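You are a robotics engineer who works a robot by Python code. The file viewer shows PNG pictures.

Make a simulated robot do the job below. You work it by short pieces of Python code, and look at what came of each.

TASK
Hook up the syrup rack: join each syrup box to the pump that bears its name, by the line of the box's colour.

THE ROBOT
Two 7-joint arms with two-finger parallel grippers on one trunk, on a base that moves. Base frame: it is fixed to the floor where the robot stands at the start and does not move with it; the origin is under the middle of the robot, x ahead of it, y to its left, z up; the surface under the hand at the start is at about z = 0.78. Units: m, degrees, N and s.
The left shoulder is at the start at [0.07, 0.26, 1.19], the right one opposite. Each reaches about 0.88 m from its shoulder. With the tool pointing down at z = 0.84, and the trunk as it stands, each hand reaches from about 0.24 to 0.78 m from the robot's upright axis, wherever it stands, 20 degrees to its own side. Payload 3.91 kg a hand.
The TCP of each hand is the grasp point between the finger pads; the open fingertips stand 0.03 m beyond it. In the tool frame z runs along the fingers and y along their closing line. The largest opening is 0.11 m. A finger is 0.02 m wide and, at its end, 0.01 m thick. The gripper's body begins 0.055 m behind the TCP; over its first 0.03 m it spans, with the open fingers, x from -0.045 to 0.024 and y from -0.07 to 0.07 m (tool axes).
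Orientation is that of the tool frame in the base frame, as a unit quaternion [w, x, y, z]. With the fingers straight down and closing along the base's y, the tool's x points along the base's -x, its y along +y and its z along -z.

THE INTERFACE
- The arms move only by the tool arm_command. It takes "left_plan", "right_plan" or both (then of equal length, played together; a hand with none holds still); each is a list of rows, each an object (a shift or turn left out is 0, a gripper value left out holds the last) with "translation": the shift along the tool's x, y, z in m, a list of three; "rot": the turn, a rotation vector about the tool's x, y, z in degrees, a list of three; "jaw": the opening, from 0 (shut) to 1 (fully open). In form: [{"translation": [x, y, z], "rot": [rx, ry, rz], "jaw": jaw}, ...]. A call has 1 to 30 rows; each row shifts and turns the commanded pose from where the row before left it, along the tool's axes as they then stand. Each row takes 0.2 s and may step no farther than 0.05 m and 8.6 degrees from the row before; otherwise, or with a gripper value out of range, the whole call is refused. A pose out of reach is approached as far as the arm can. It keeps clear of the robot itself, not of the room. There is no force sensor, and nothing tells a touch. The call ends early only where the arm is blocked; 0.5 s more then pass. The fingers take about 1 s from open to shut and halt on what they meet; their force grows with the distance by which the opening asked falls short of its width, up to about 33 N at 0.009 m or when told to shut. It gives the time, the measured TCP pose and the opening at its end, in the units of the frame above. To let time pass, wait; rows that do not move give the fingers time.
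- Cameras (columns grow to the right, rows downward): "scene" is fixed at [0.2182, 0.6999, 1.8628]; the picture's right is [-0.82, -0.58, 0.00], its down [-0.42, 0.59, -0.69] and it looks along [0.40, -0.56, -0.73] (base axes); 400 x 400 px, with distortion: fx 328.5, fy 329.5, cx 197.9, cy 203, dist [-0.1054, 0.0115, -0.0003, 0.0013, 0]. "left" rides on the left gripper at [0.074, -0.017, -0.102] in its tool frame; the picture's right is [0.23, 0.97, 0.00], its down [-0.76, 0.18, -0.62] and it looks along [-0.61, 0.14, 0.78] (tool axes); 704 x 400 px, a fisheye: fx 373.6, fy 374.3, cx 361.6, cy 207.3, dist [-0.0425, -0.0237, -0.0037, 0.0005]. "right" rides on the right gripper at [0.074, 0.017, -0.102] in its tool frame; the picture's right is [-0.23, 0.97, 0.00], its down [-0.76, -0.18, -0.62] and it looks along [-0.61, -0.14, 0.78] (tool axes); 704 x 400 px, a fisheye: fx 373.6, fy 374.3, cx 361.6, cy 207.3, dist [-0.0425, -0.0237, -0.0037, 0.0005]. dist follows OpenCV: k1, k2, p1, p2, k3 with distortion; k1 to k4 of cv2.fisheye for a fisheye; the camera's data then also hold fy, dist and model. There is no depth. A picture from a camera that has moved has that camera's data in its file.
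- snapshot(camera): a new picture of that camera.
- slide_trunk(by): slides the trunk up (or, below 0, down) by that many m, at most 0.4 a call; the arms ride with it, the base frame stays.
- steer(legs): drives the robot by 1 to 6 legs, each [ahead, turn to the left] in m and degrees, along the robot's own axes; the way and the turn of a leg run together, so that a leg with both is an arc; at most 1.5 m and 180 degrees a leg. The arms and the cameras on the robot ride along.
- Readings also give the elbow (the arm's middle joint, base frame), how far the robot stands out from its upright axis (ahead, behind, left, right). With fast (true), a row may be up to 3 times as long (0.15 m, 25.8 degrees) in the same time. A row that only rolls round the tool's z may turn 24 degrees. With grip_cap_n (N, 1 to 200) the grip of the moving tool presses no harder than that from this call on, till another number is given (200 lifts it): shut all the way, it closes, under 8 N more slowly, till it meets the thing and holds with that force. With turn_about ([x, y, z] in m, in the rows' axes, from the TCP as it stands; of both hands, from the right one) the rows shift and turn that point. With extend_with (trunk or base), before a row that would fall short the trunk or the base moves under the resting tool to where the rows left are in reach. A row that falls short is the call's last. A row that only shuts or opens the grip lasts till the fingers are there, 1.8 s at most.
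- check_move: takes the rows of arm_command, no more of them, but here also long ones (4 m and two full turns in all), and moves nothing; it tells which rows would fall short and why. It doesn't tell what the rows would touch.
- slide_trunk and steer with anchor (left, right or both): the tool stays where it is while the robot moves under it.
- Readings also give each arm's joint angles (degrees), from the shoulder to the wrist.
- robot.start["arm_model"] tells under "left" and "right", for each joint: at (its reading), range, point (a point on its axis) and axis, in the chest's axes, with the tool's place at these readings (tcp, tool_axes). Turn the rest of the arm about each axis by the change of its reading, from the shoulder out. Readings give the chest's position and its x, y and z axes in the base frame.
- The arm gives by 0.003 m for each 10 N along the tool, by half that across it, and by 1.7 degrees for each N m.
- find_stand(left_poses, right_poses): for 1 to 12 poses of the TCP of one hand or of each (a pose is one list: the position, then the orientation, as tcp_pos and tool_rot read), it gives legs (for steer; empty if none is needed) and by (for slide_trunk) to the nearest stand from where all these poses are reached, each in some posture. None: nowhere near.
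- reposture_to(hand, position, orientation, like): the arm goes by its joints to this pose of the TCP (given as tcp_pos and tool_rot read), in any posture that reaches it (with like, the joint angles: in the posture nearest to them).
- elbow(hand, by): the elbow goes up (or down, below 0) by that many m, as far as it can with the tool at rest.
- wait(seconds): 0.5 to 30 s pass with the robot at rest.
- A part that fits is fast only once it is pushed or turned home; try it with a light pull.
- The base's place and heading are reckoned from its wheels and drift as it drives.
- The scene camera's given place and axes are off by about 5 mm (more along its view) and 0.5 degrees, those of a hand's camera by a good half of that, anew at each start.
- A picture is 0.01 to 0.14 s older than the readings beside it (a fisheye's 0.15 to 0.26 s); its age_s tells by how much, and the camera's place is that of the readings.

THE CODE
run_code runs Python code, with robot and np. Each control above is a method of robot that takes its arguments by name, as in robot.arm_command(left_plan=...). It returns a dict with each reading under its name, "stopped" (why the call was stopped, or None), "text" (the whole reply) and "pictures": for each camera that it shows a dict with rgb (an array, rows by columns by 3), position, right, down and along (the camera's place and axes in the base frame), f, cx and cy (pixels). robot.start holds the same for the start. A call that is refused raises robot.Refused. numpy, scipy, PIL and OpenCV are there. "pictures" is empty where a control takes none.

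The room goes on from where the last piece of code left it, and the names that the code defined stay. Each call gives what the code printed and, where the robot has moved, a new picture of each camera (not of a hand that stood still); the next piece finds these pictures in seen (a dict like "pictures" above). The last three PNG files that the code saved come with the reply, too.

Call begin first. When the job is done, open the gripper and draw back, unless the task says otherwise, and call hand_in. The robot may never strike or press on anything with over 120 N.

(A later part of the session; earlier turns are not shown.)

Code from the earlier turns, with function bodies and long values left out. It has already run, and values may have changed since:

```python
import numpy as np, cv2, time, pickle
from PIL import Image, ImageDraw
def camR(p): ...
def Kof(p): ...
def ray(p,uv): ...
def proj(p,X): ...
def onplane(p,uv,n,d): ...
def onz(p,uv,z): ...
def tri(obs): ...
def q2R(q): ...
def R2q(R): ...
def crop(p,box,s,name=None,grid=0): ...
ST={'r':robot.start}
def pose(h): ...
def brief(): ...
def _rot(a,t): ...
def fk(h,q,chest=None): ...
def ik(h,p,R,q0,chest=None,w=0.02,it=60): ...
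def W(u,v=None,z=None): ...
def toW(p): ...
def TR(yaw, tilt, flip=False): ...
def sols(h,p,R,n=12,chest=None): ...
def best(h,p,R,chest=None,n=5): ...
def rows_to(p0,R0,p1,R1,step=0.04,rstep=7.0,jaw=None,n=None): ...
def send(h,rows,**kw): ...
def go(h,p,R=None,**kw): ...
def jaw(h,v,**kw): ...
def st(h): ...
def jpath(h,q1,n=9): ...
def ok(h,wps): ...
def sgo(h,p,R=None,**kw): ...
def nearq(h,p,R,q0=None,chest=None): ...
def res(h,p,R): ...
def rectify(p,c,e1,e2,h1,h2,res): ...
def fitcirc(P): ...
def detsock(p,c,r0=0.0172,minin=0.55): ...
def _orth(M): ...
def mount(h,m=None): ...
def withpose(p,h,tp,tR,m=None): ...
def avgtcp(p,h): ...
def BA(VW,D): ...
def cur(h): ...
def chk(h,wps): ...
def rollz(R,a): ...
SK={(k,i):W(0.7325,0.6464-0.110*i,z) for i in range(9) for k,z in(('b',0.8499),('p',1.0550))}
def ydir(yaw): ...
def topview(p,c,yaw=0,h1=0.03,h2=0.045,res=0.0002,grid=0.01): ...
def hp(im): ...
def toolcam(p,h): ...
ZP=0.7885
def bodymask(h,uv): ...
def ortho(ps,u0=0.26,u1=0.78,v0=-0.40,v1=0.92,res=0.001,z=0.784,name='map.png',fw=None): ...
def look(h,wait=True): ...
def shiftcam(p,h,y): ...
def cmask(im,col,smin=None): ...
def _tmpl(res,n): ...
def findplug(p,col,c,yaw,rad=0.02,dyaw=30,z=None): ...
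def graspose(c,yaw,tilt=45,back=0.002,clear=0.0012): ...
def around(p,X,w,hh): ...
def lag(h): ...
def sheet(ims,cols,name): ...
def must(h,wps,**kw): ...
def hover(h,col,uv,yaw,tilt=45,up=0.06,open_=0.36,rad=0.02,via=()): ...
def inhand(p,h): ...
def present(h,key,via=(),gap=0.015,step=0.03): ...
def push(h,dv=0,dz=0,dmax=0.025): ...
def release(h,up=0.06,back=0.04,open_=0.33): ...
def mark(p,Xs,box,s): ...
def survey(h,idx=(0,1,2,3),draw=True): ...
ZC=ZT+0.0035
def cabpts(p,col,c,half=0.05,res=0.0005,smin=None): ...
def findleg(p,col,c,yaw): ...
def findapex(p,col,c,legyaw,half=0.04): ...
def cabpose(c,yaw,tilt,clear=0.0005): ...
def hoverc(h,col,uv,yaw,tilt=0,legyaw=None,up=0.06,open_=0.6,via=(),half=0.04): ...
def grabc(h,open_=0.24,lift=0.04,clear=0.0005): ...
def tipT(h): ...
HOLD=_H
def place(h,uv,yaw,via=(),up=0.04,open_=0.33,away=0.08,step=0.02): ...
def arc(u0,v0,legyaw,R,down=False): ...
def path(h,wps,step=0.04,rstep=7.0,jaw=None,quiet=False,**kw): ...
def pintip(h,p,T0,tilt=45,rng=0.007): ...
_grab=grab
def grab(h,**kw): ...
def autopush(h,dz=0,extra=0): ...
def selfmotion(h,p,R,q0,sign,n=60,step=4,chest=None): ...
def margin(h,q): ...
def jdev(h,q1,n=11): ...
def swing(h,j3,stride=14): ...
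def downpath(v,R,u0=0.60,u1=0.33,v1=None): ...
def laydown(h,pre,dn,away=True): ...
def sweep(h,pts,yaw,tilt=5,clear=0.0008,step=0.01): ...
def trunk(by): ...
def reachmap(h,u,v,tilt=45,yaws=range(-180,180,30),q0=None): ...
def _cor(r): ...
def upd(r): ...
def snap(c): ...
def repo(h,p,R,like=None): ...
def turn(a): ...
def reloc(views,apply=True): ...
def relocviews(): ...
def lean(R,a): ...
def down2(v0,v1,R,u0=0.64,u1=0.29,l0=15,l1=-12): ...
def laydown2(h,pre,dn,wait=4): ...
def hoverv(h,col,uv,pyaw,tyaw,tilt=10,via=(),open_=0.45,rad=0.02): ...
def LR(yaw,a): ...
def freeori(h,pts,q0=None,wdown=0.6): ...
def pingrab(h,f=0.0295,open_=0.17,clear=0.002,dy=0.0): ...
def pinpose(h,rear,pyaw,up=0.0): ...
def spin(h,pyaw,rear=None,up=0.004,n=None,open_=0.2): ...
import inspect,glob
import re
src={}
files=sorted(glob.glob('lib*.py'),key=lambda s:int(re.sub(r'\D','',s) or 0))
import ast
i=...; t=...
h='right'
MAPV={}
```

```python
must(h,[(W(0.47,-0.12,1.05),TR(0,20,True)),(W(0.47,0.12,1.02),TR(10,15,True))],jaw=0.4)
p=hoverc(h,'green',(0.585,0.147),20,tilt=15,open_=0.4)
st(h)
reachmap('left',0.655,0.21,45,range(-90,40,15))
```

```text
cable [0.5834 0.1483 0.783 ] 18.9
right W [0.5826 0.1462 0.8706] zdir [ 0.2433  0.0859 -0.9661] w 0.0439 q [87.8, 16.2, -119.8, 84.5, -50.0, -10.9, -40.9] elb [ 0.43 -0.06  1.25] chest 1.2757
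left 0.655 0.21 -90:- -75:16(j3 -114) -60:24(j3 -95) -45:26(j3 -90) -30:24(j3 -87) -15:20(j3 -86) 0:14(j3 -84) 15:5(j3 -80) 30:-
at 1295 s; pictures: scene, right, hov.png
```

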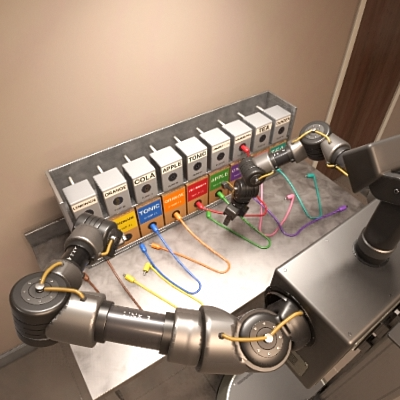

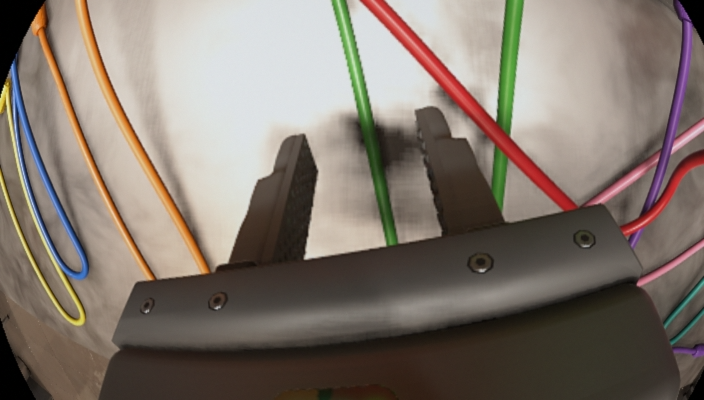

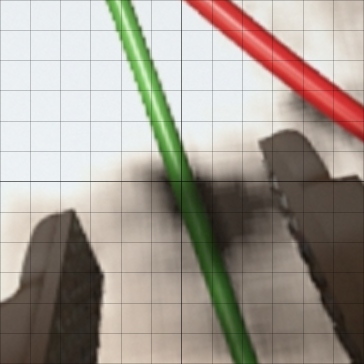

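```python
grabc(h,open_=0.2,lift=0.004)
H=HOLD[h]
w=[]
for s in (0.33,0.66,1.0):
    P,R=cabpose(W(0.5834+(0.553-0.5834)*s,0.1483+(0.187-0.1483)*s,ZC),19+18*s,15,0.003);w.append((P,R))
must(h,w,step=0.01)
upd(robot.wait(seconds=1.0))
jaw(h,0.2)
p,R=cur(h);must(h,[(p+[0,0,0.06],R),(W(0.56,0.17,0.99),TR(10,30,True))],step=0.03,jaw=0.6)
p=look(h);ortho([p],u0=0.45,v0=0.0,v1=0.4,res=0.0005)
```

```text
lag [0.2 0.2 0.1] w 0.0065 0.0065
at 1307 s; pictures: scene, right, grab.png, map.png
```

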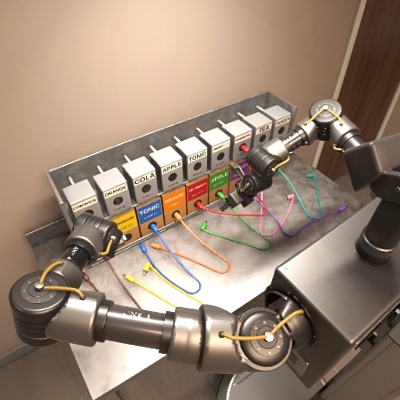

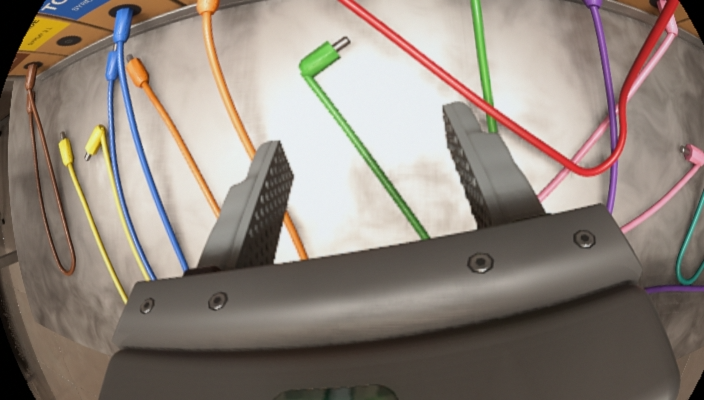

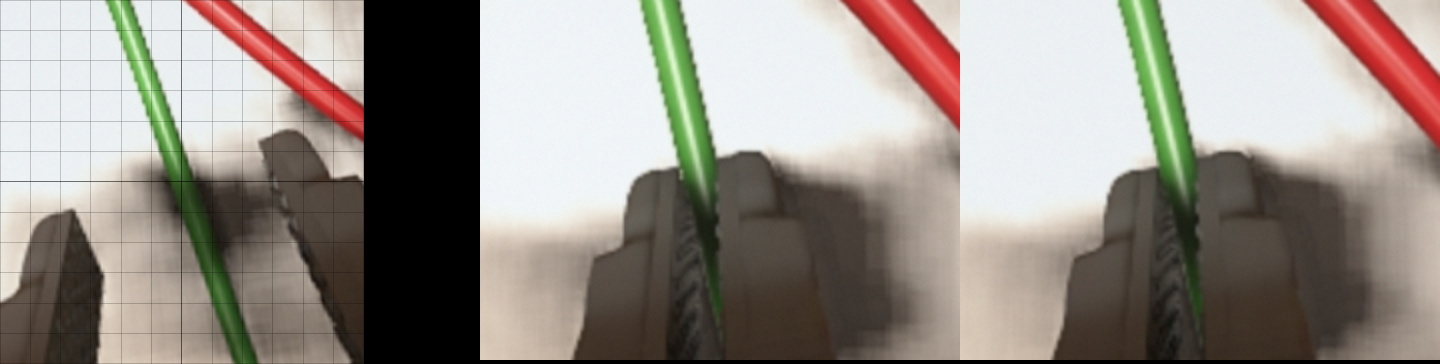

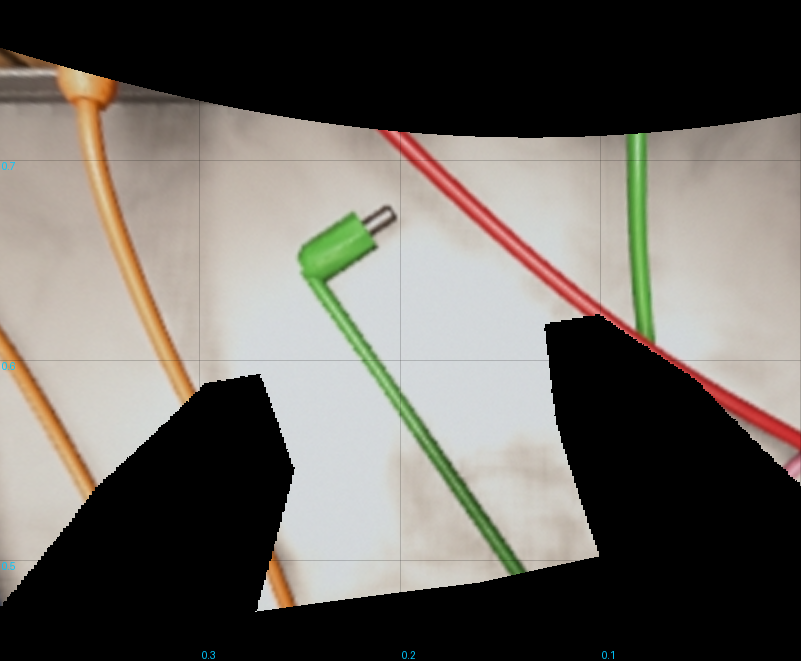

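```python
must('right',[(W(0.47,0.10,1.03),TR(10,20,True)),(W(0.47,-0.22,1.05),TR(10,15,True))],jaw=1.0)
h='left'
c=W(0.655,0.230,ZP);P,R=graspose(c,-33,45)
must(h,[(W(0.55,0.45,1.02),TR(-20,40,True)),(P+[0,0,0.07],R)],jaw=0.42)
p=look(h);c,yw,s=findplug(p,'green',c,-57);print(toW(c),yw,s)
HOLD[h]=dict(col='green',c=c,yaw=-33,tilt=45,score=s,im=[topview(p,c,-33,0.04,0.045,0.00025)]);HOLD[h]['im'][0].save('hov.png');st(h)
```

```text
[0.6536 0.2285 0.7885] -55.470738233378874 0.8388998001299882
left W [0.6423 0.2368 0.8789] zdir [ 0.5907 -0.3884 -0.7073] w 0.0459 q [79.9, 3.8, -118.0, 72.8, -20.5, -26.2, -63.1] elb [0.42 0.54 1.19] chest 1.2727
at 1314 s; pictures: scene, right, left, hov.png
```

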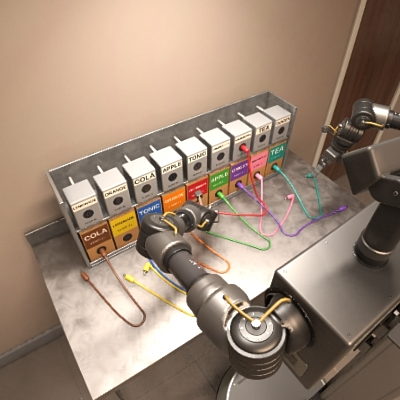

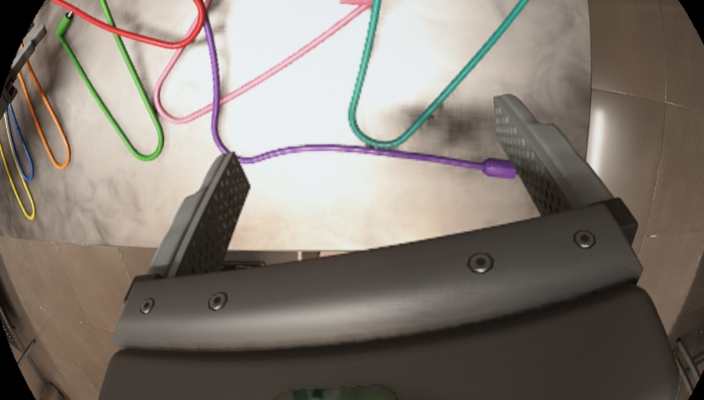

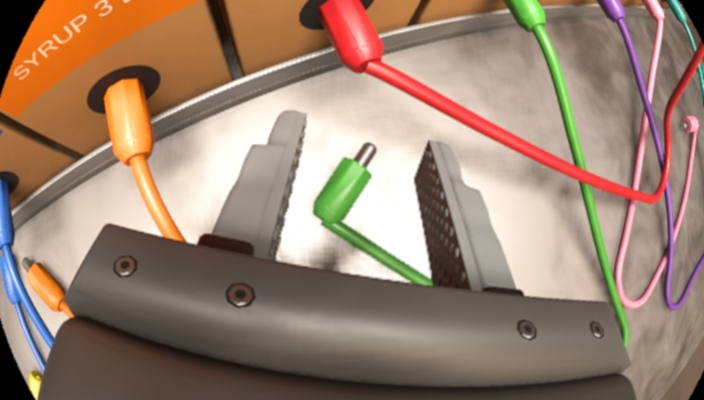

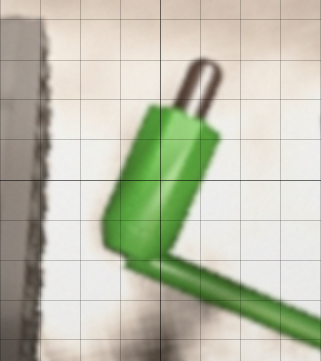

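```python
HOLD[h]['yaw']=-47
P,R=graspose(HOLD[h]['c'],-47,45);must(h,[(P+[0,0,0.06],R)],jaw=0.34)
grab(h,lift=0.04)
```

```text
grip w 0.0185 lag [-0.3  0.9  0.2] centre in tool [-0.0011  0.0015  0.0267] dyaw 4.4 score 0.81
lifted w 0.0185
tip [ 0.0212 -0.0002  0.0489] shift [-0.4  0.  -0.4]
at 1319 s; pictures: scene, left, grab.png
```

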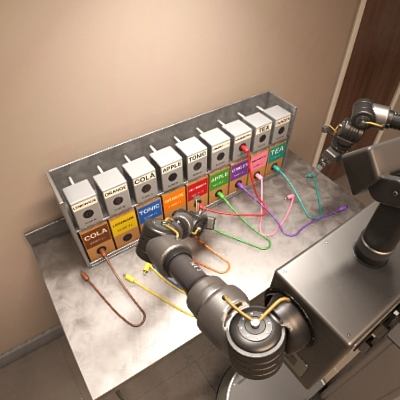

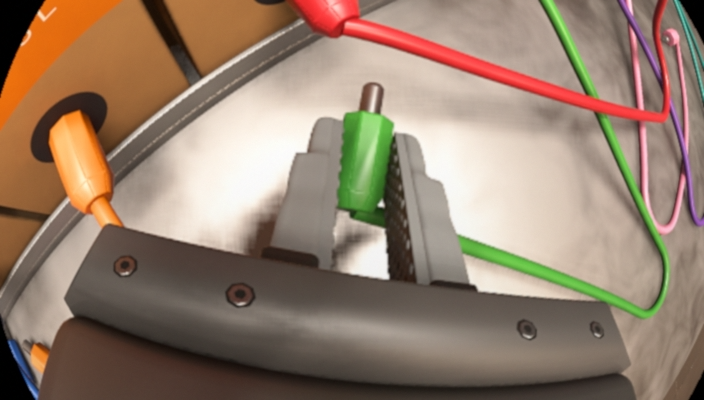

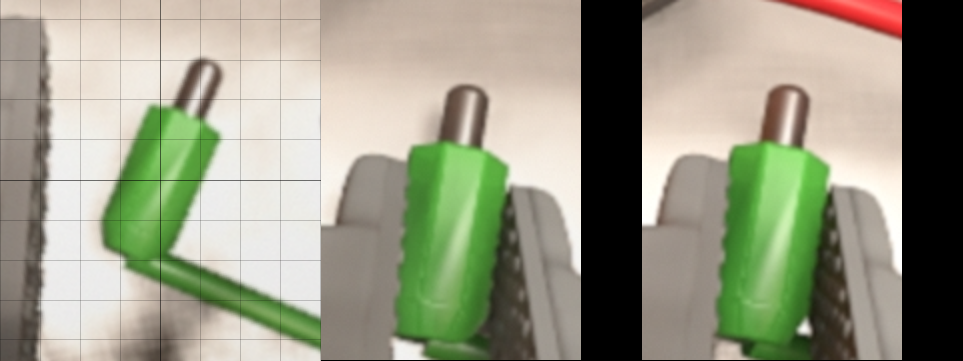

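```python
present(h,('p',3),via=[(W(0.61,0.26,0.90),TR(-40,45,True)),(W(0.60,0.30,1.02),TR(-15,45,True))],step=0.02)
```

```text
w 0.0181 lag [0.7 1.7 0.1] socket seen [ 0.   0.7 -0.8] tip-socket [-14.6   2.    0.3]
at 1323 s; pictures: scene, left, pre.png
```

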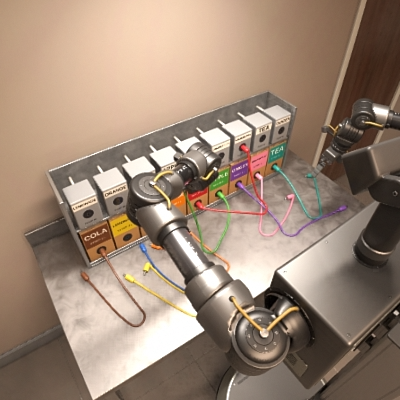

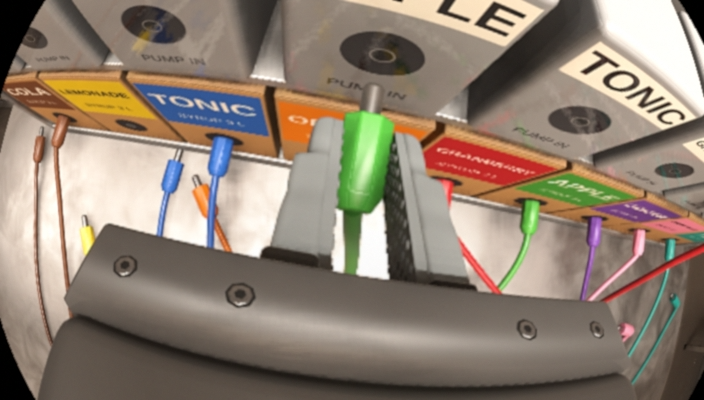

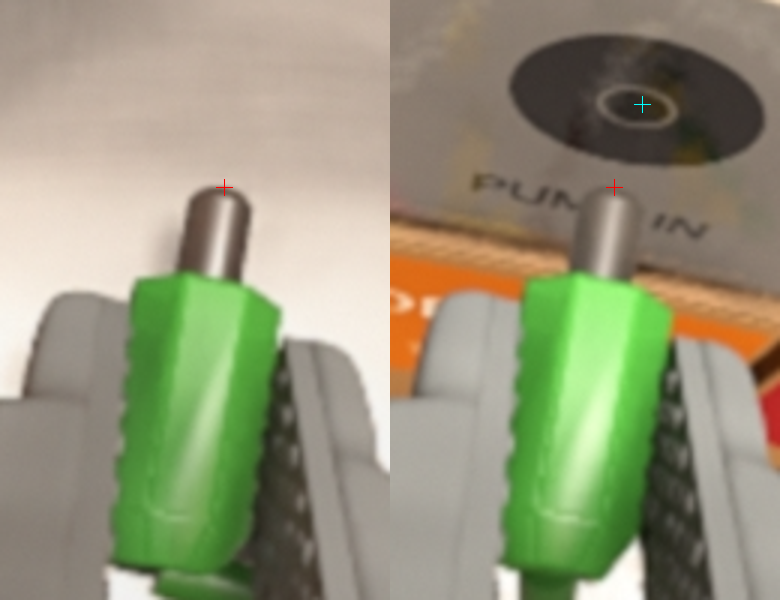

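```python
print(autopush(h,dz=-0.0005))
```

```text
dv 0.0
at 10 mm lag [-2.   1.3  0.6]
pushed lag [-5.5  1.5 -0.8] depth 19.5 | pulled lag [ 2.4  1.3 -1.3] depth 19.2 w 0.0181
True
at 1330 s; pictures: scene, left, push.png
```

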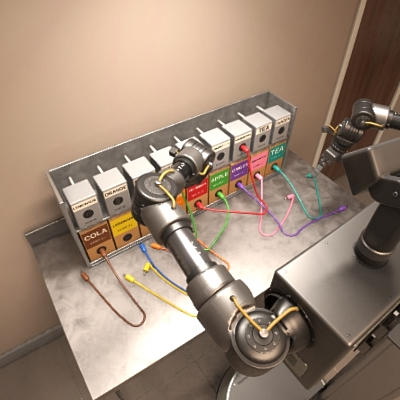

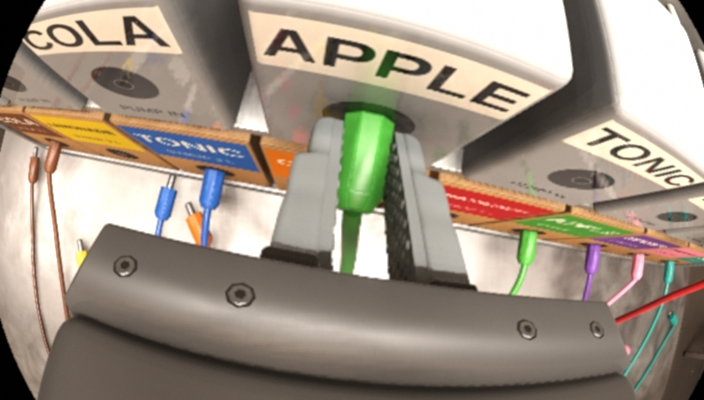

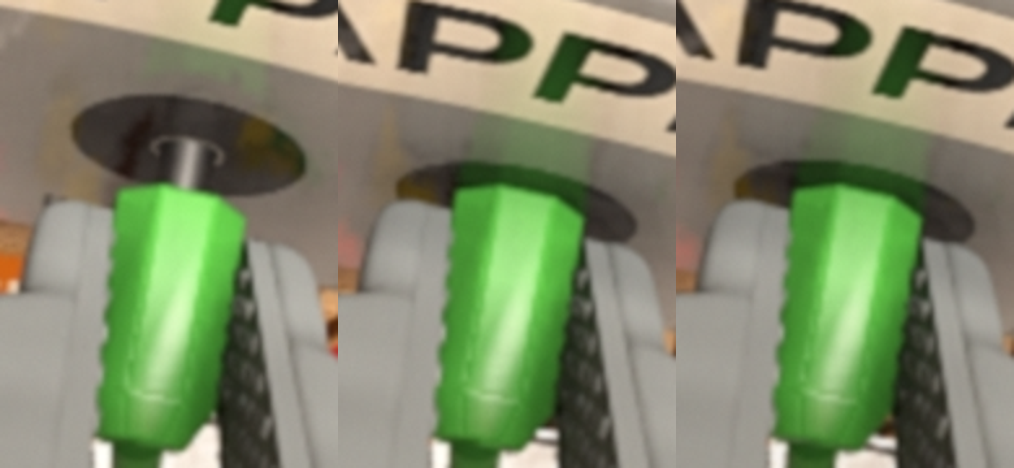

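```python
release(h)
MAPV={}
must(h,[(W(0.58,0.38,1.13),TR(0,35,True)),(W(0.57,0.48,1.05),TR(0,35,True))],jaw=1.0);MAPV[0]=look(h)
must(h,[(W(0.44,0.45,1.05),TR(0,15,True))]);MAPV[1]=look(h)
must(h,[(W(0.44,0.66,1.05),TR(0,15,True))]);MAPV[2]=look(h)
must(h,[(W(0.58,0.66,1.05),TR(0,35,True))]);MAPV[3]=look(h)
ortho(list(MAPV.values()),v0=0.05,v1=0.9,res=0.0008)
Image.fromarray(MAPV[0]['rgb']).save('a.png')
```

```text
at 1341 s; pictures: scene, left, map.png, a.png
```

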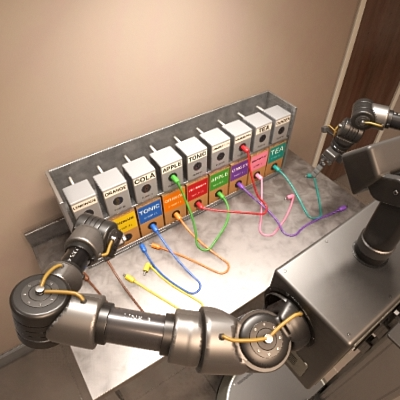

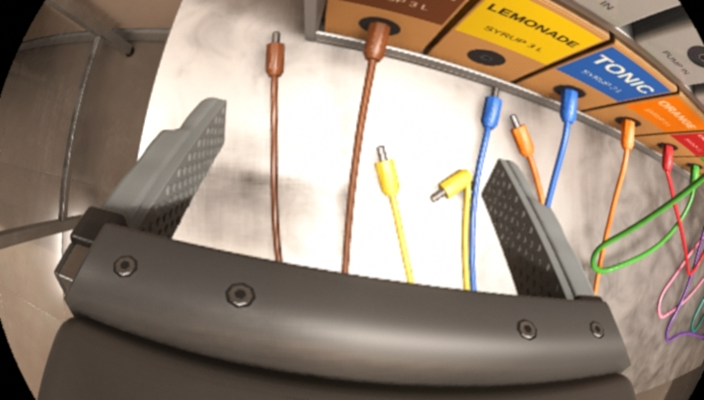

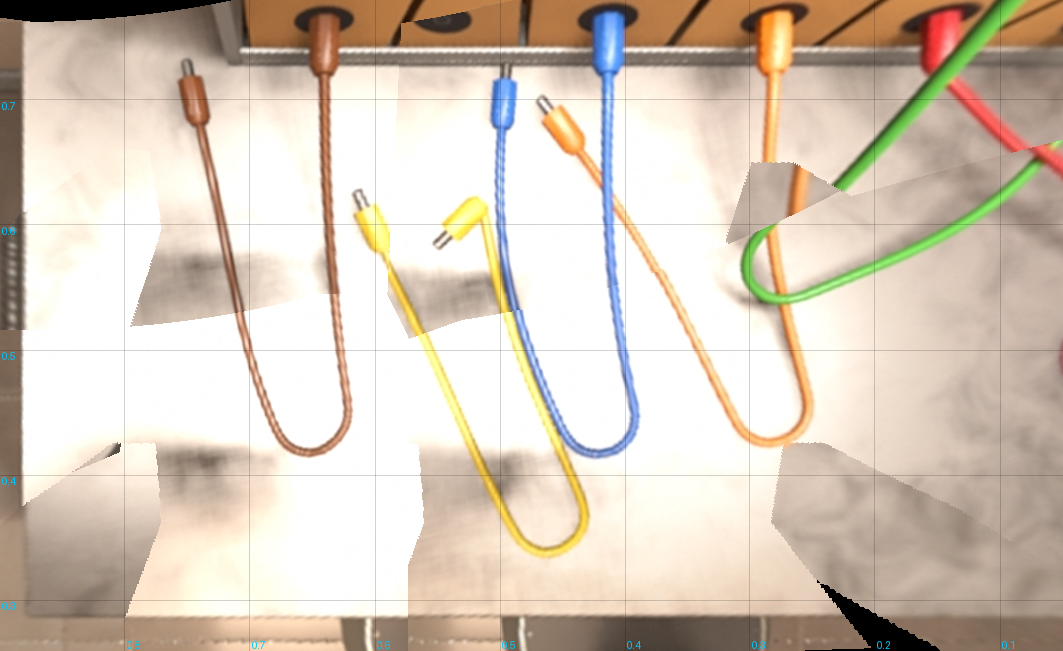

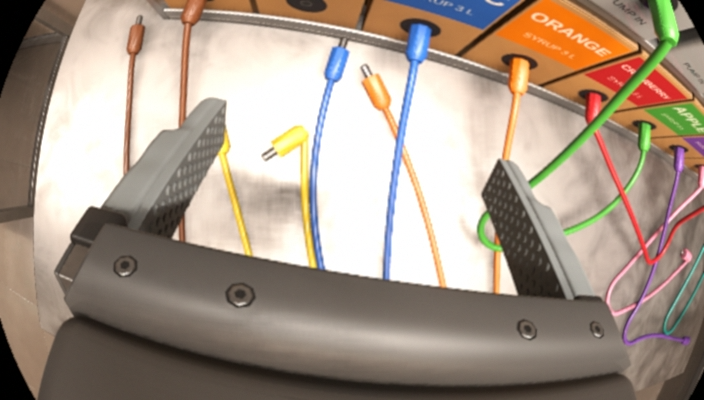

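```python
p=hover(h,'blue',(0.695,0.497),0,via=[(W(0.60,0.55,0.98),TR(0,45,True))],open_=0.4)
HOLD[h]['im'][0].save('hov.png');st(h)
Pin=SK[('p',4)]-TR(0,45,True)@np.array([0.0212,0,0.0489])
print(ok(h,[(W(0.60,0.47,0.95),TR(0,45,True)),(W(0.56,0.36,1.07),TR(0,45,True)),(W(0.57,0.22,1.08),TR(0,45,True)),(Pin+W(0.025,0,0),TR(0,45,True))]))
q0=np.array(ST['r']['left_joint angles']);c0=np.array(ST['r']['chest position'])
for dz in (0,-0.05,-0.1): print(dz,[ (x.round(0) if hasattr(x,'round') else x) for x in ik(h,Pin+W(0.025,0,0),TR(0,45,True),q0,c0+[0,0,dz])[:3]])
```

```text
plug [0.6961 0.4976 0.7885] -4.6 0.86
left W [0.6792 0.4957 0.8691] zdir [ 0.7063 -0.0001 -0.7079] w 0.0441 q [81.4, 24.0, -121.1, 79.6, -24.8, -37.6, -44.7] elb [0.39 0.67 1.21] chest 1.2755
True
0 [array([ 84., -12., -75.,  47., -63., -50., -51.]), np.float64(0.0), np.float64(11.0)]
-0.05 [array([ 93., -14., -82.,  46., -69., -40., -42.]), np.float64(0.0), np.float64(9.0)]
-0.1 [array([101., -15., -88.,  44., -71., -29., -37.]), np.float64(0.0), np.float64(8.0)]
at 1344 s; pictures: scene, left, hov.png
```

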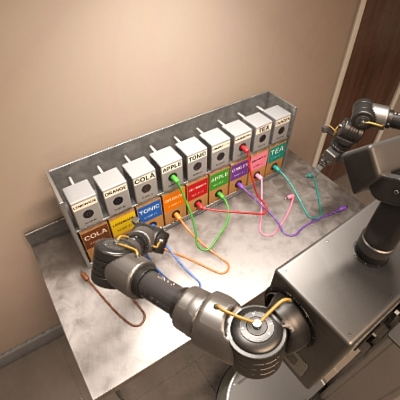

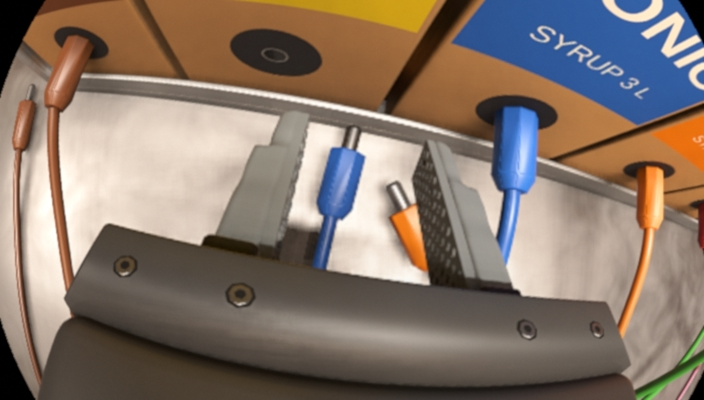

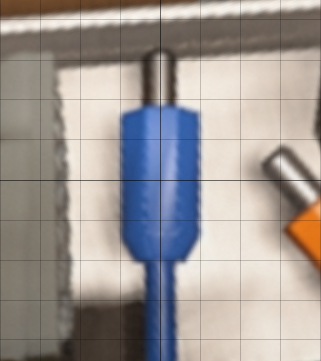

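```python
jaw(h,0.25);grab(h,lift=0.05,dy=0.0015)
```

```text
grip w 0.0184 lag [-1.8  0.1 -0.3] centre in tool [-0.0009  0.0011  0.027 ] dyaw 1.4 score 0.8
lifted w 0.0184
tip [ 0.0217 -0.      0.0495] shift [-0.1  0.2 -0.1]
at 1350 s; pictures: scene, left, grab.png
```

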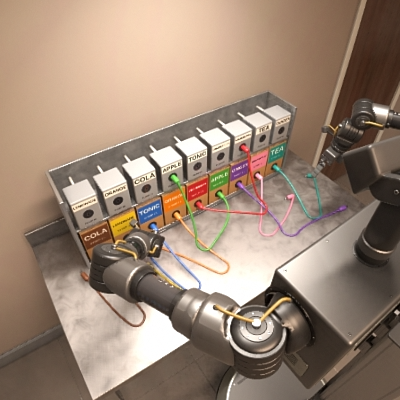

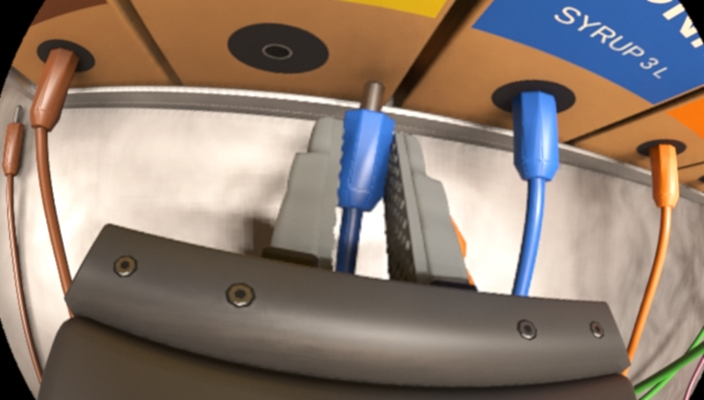

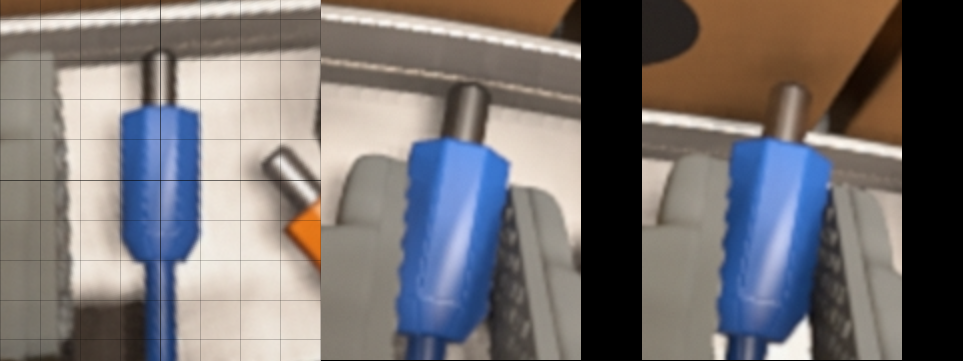

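```python
R0=TR(0,45,True)
present(h,('p',4),via=[(W(0.645,0.495,0.88),TR(-4,45,True)),(W(0.62,0.47,0.98),R0),(W(0.58,0.38,1.08),R0),(W(0.58,0.22,1.09),R0)],step=0.02)
print(ok(h,[(HOLD[h]['Pin']+W(0.027,0,0),R0)]));st(h)
```

```text
w 0.0184 lag [ 0.5  1.7 -0.5] socket seen [ 0.  -0.2 -0.9] tip-socket [-14.6   1.6  -0.7]
True
left W [0.668  0.2091 1.074 ] zdir [ 0.7114 -0.0052 -0.7028] w 0.0184 q [104.2, -14.8, -116.8, 66.1, -60.3, -20.2, -8.4] elb [0.4  0.42 1.35] chest 1.2736
at 1358 s; pictures: scene, left, pre.png
```

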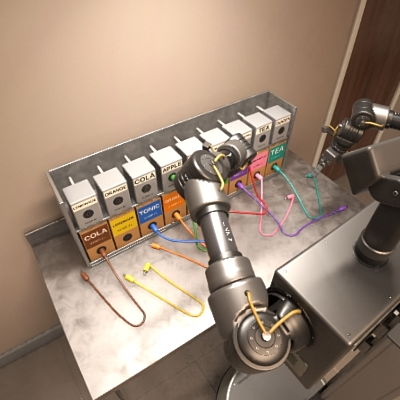

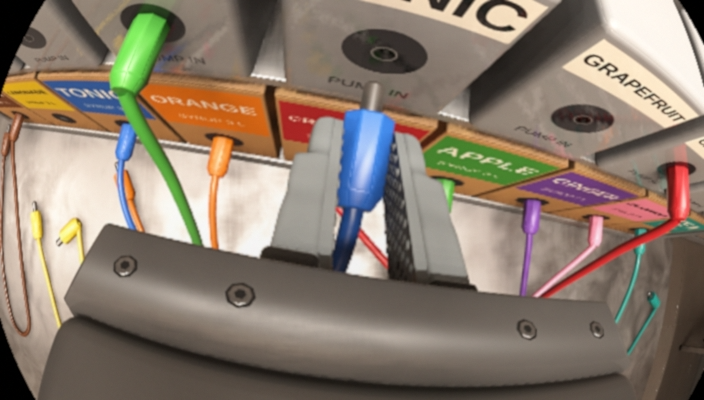

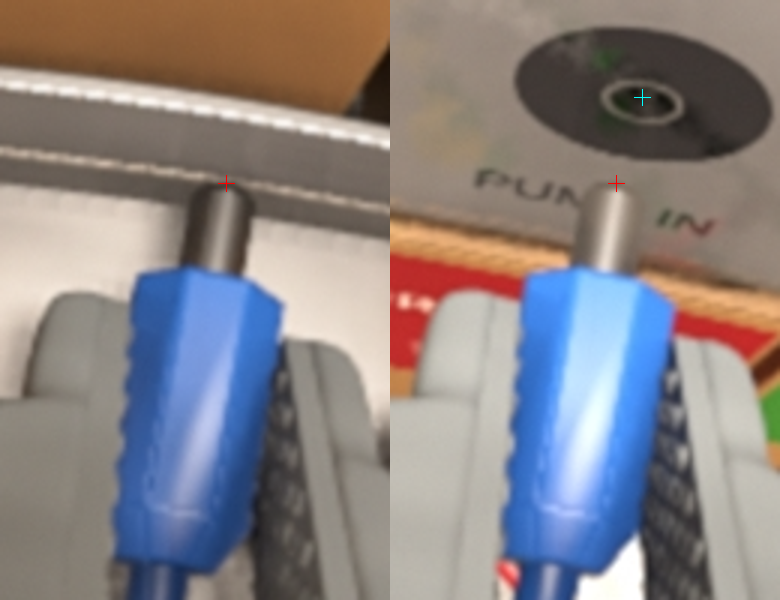

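```python
print(autopush(h))
```

```text
dv -0.7
at 10 mm lag [-2.7  2.  -1.4]
pushed lag [-6.3  1.4 -0.1] depth 18.7 | pulled lag [ 1.9  1.9 -1. ] depth 18.7 w 0.0184
True
at 1365 s; pictures: scene, left, push.png
```

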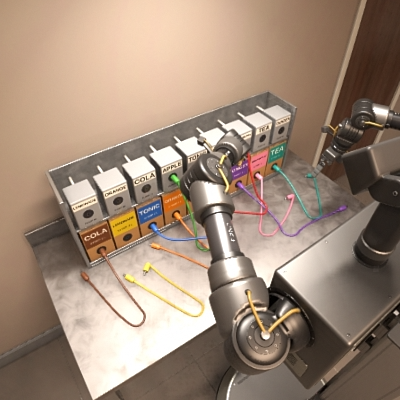

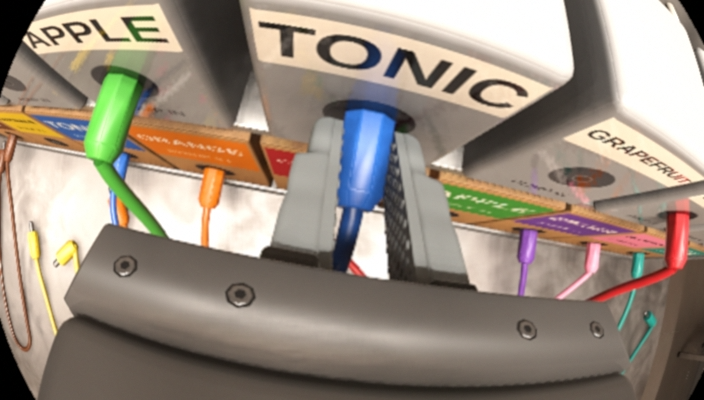

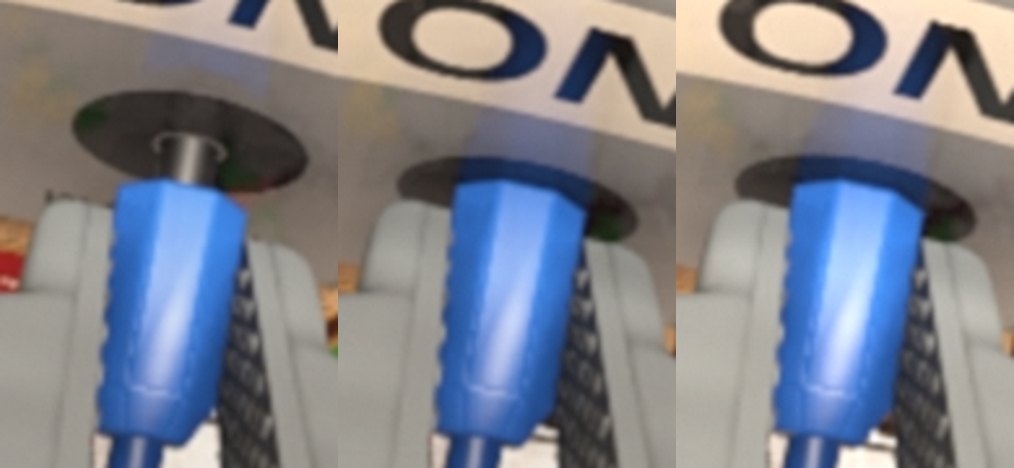

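```python
release(h)
MAPV={}
must(h,[(W(0.58,0.30,1.13),TR(0,38,True)),(W(0.56,0.50,1.05),TR(0,33,True))],jaw=1.0);MAPV[0]=look(h)
must(h,[(W(0.45,0.53,1.03),TR(0,15,True))]);MAPV[1]=look(h)
ortho(list(MAPV.values()),v0=0.1,v1=0.85,res=0.0007)
Image.fromarray(MAPV[0]['rgb']).save('a.png')
reachmap('left',0.595,0.603,45,range(-30,90,15))
reachmap('left',0.675,0.452,45,range(-30,90,15))
```

```text
left 0.595 0.603 -30:59(j3 -72) -15:53(j3 -68) 0:50(j3 -66) 15:51(j3 -91) 30:42(j3 -70) 45:30(j3 -60) 60:21(j3 -67) 75:15(j3 -68)
left 0.675 0.452 -30:52(j3 -91) -15:50(j3 -89) 0:47(j3 -86) 15:41(j3 -78) 30:34(j3 -73) 45:27(j3 -68) 60:17(j3 -64) 75:-
at 1372 s; pictures: scene, left, map.png, a.png
```

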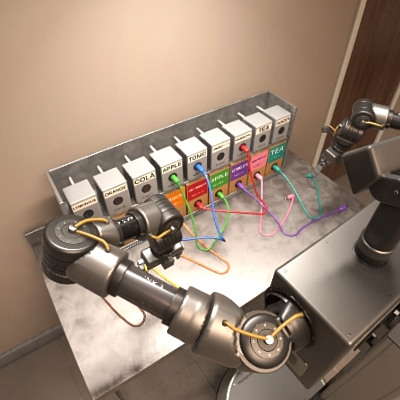

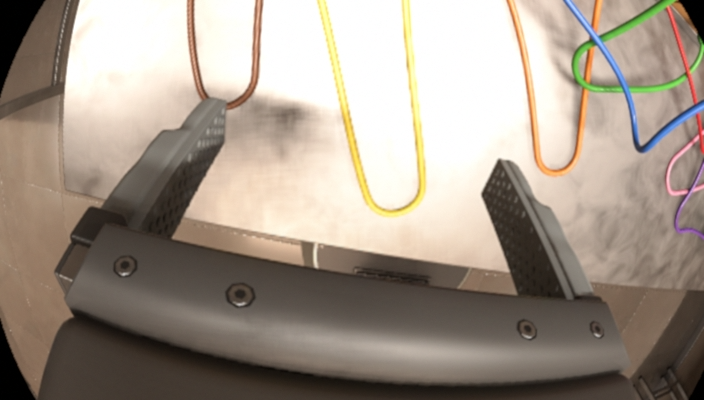

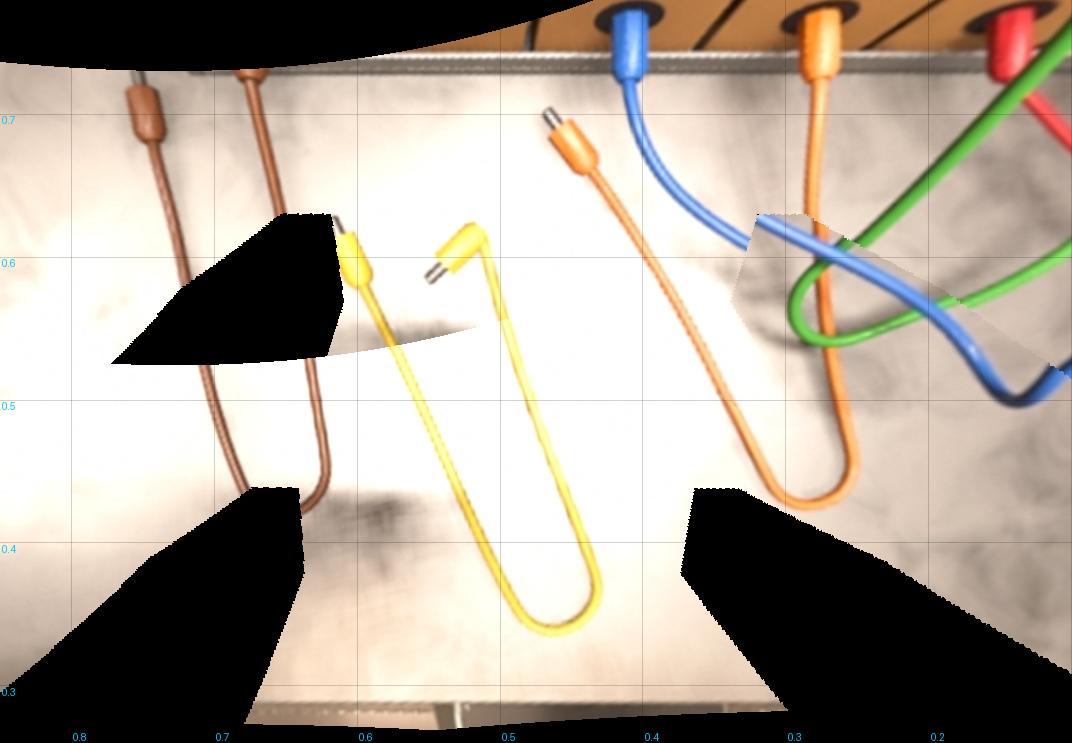

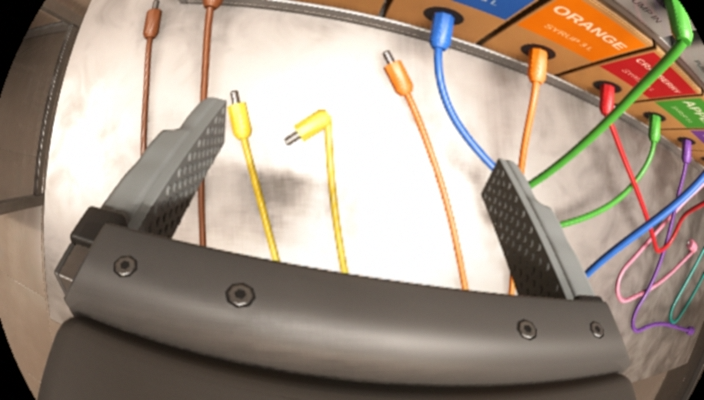

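```python
must(h,[(W(0.575,0.53,0.88),TR(0,15,True))],jaw=0.5)
p=look(h);c,yw,s=findplug(p,'yellow',W(0.607,0.527,ZP),135);print(toW(c),yw,s)
topview(p,c,0,0.08,0.06,0.00025).save('hov.png')
```

```text
[0.6057 0.5257 0.7885] 133.96584884530927 0.6186951942688959
at 1374 s; pictures: scene, left, hov.png
```

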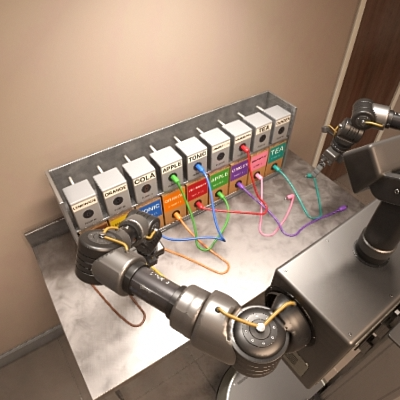

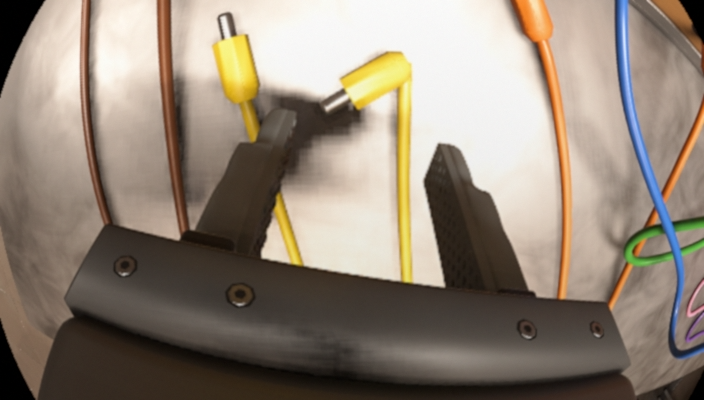

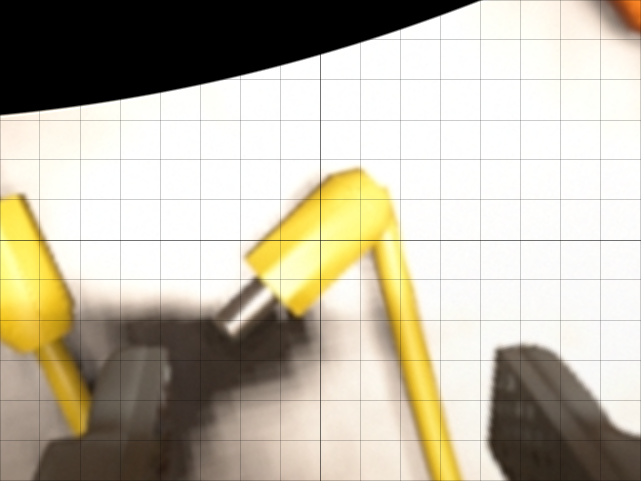

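```python
pts=[(0.562,0.540),(0.585,0.549),(0.61,0.557),(0.632,0.555),(0.65,0.545)]
sweep(h,[(u-0.0045,v) for u,v in pts],0,tilt=15,step=0.008)
must(h,[(W(0.60,0.55,0.93),TR(0,35,True))],jaw=0.6)
p=look(h);ortho([p],u0=0.5,v0=0.38,v1=0.72,res=0.0005)
```

```text
lag [ 1.6 -0.8  0.9]
at 1383 s; pictures: scene, left, map.png
```

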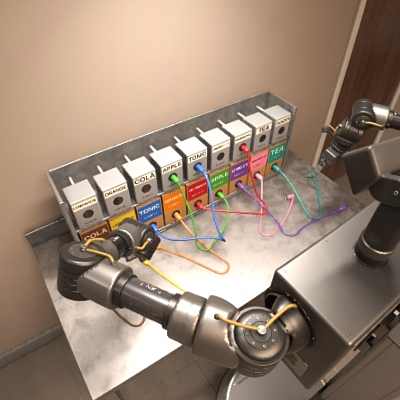

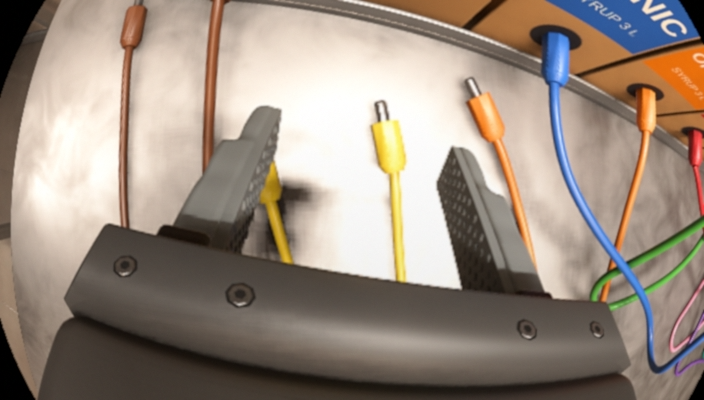

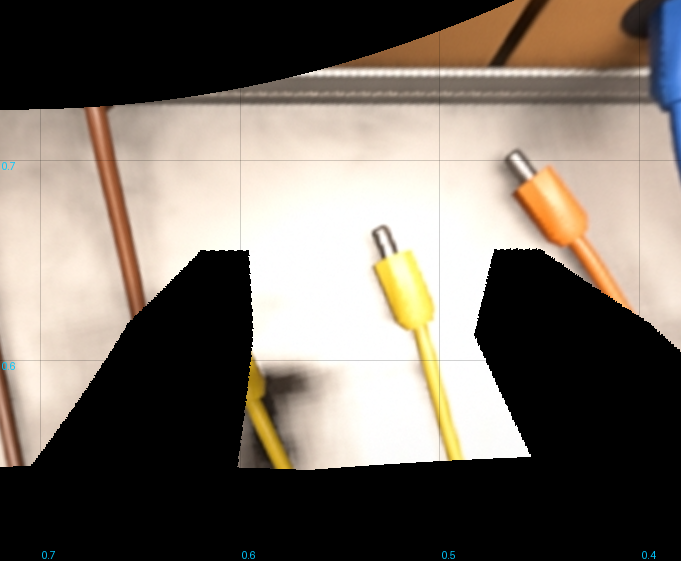

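```python
p=hover(h,'yellow',(0.634,0.518),19,open_=0.33)
if HOLD[h]['score']>0.55 and abs(HOLD[h]['yaw']-19)<10:
    grab(h,lift=0.05)
else: HOLD[h]['im'][0].save('hov.png')
```

```text
plug [0.6346 0.5204 0.7885] 22.0 0.88
grip w 0.0181 lag [-0.   0.3 -0.9] centre in tool [0.     0.0012 0.0273] dyaw 2.1 score 0.8
lifted w 0.0181
tip [0.0224 0.0002 0.0496] shift [-0.3  0.4 -0.3]
at 1389 s; pictures: scene, left, grab.png
```

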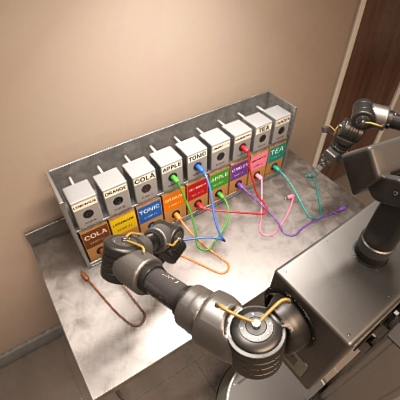

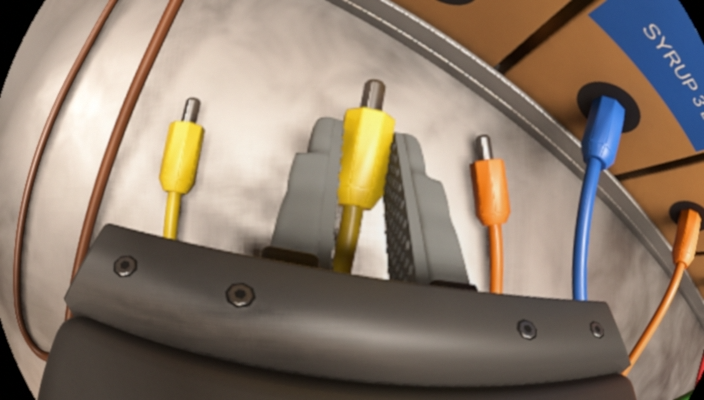

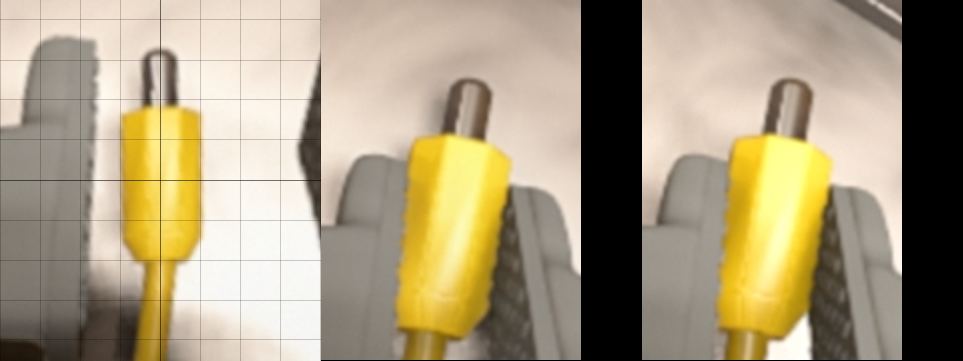

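```python
present(h,('b',1),via=[(W(0.625,0.48,0.885),TR(8,45,True)),(W(0.655,0.48,0.885),TR(0,45,True))],step=0.015)
```

```text
w 0.0181 lag [ 0.5 -1.4 -0.5] socket seen [0.  1.6 0.4] tip-socket [-14.7  -1.5  -0.8]
at 1393 s; pictures: scene, left, pre.png
```

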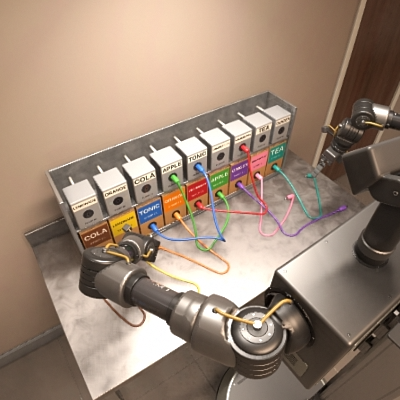

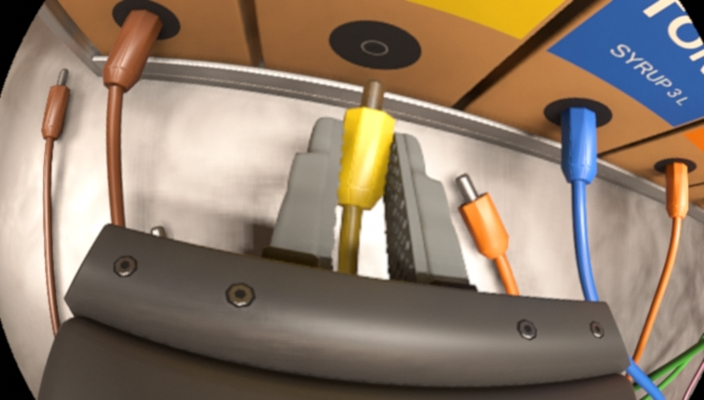

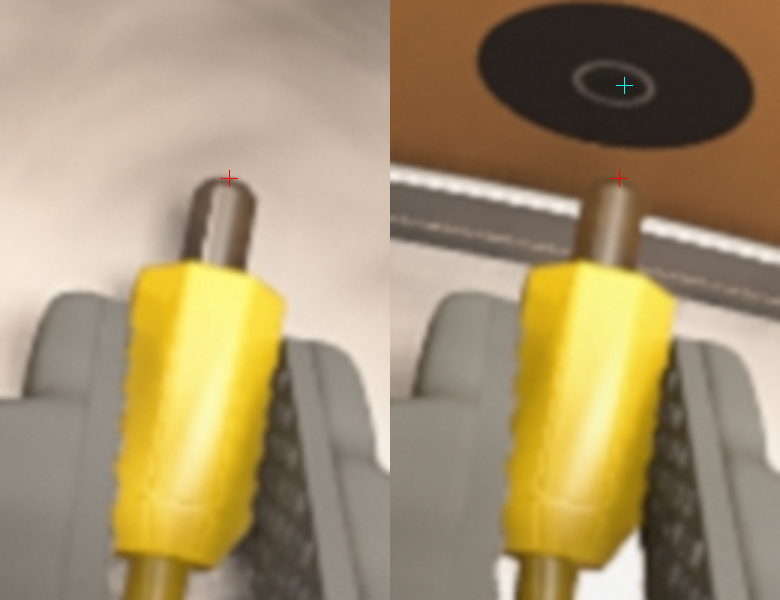

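```python
print(autopush(h,dz=0.0005))
```

```text
dv 2.3
at 10 mm lag [-1.3 -1.5 -1.8]
pushed lag [-7.1 -3.2 -1. ] depth 17.9 | pulled lag [ 0.9 -3.1 -1.3] depth 17.7 w 0.0181
True
at 1399 s; pictures: scene, left, push.png
```

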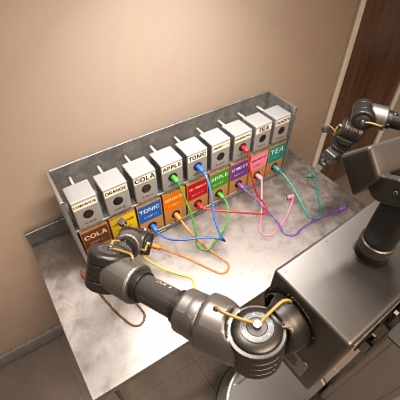

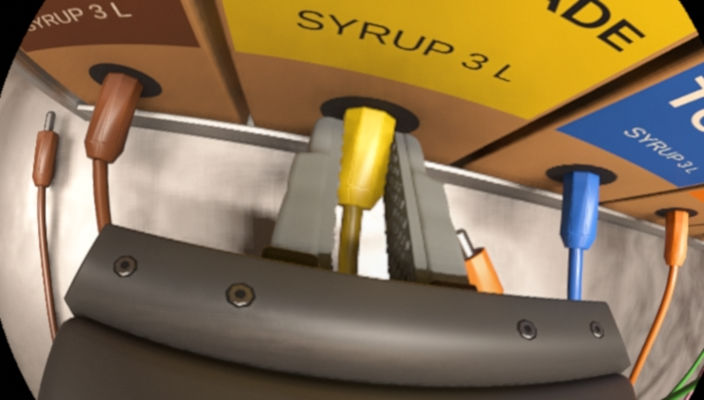

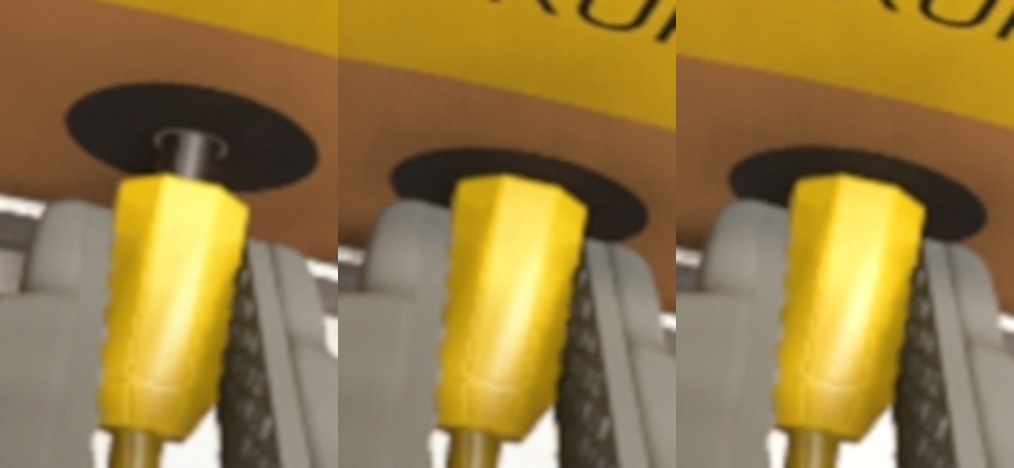

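```python
H=HOLD[h];P=H['P'];R=H['R']
go(h,P+W(0.0152,-0.0015,0),R,step=0.004,quiet=True);p=look(h);l=lag(h);print(l,'depth',15.2+l[0]);crop(p,(300,40,430,220),3,'a.png')
go(h,P+W(0.018,-0.0015,0),R,step=0.004,quiet=True)
```

```text
[ 2.5 -1.8 -1.3] depth 17.7
at 1401 s; pictures: scene, a.png
```

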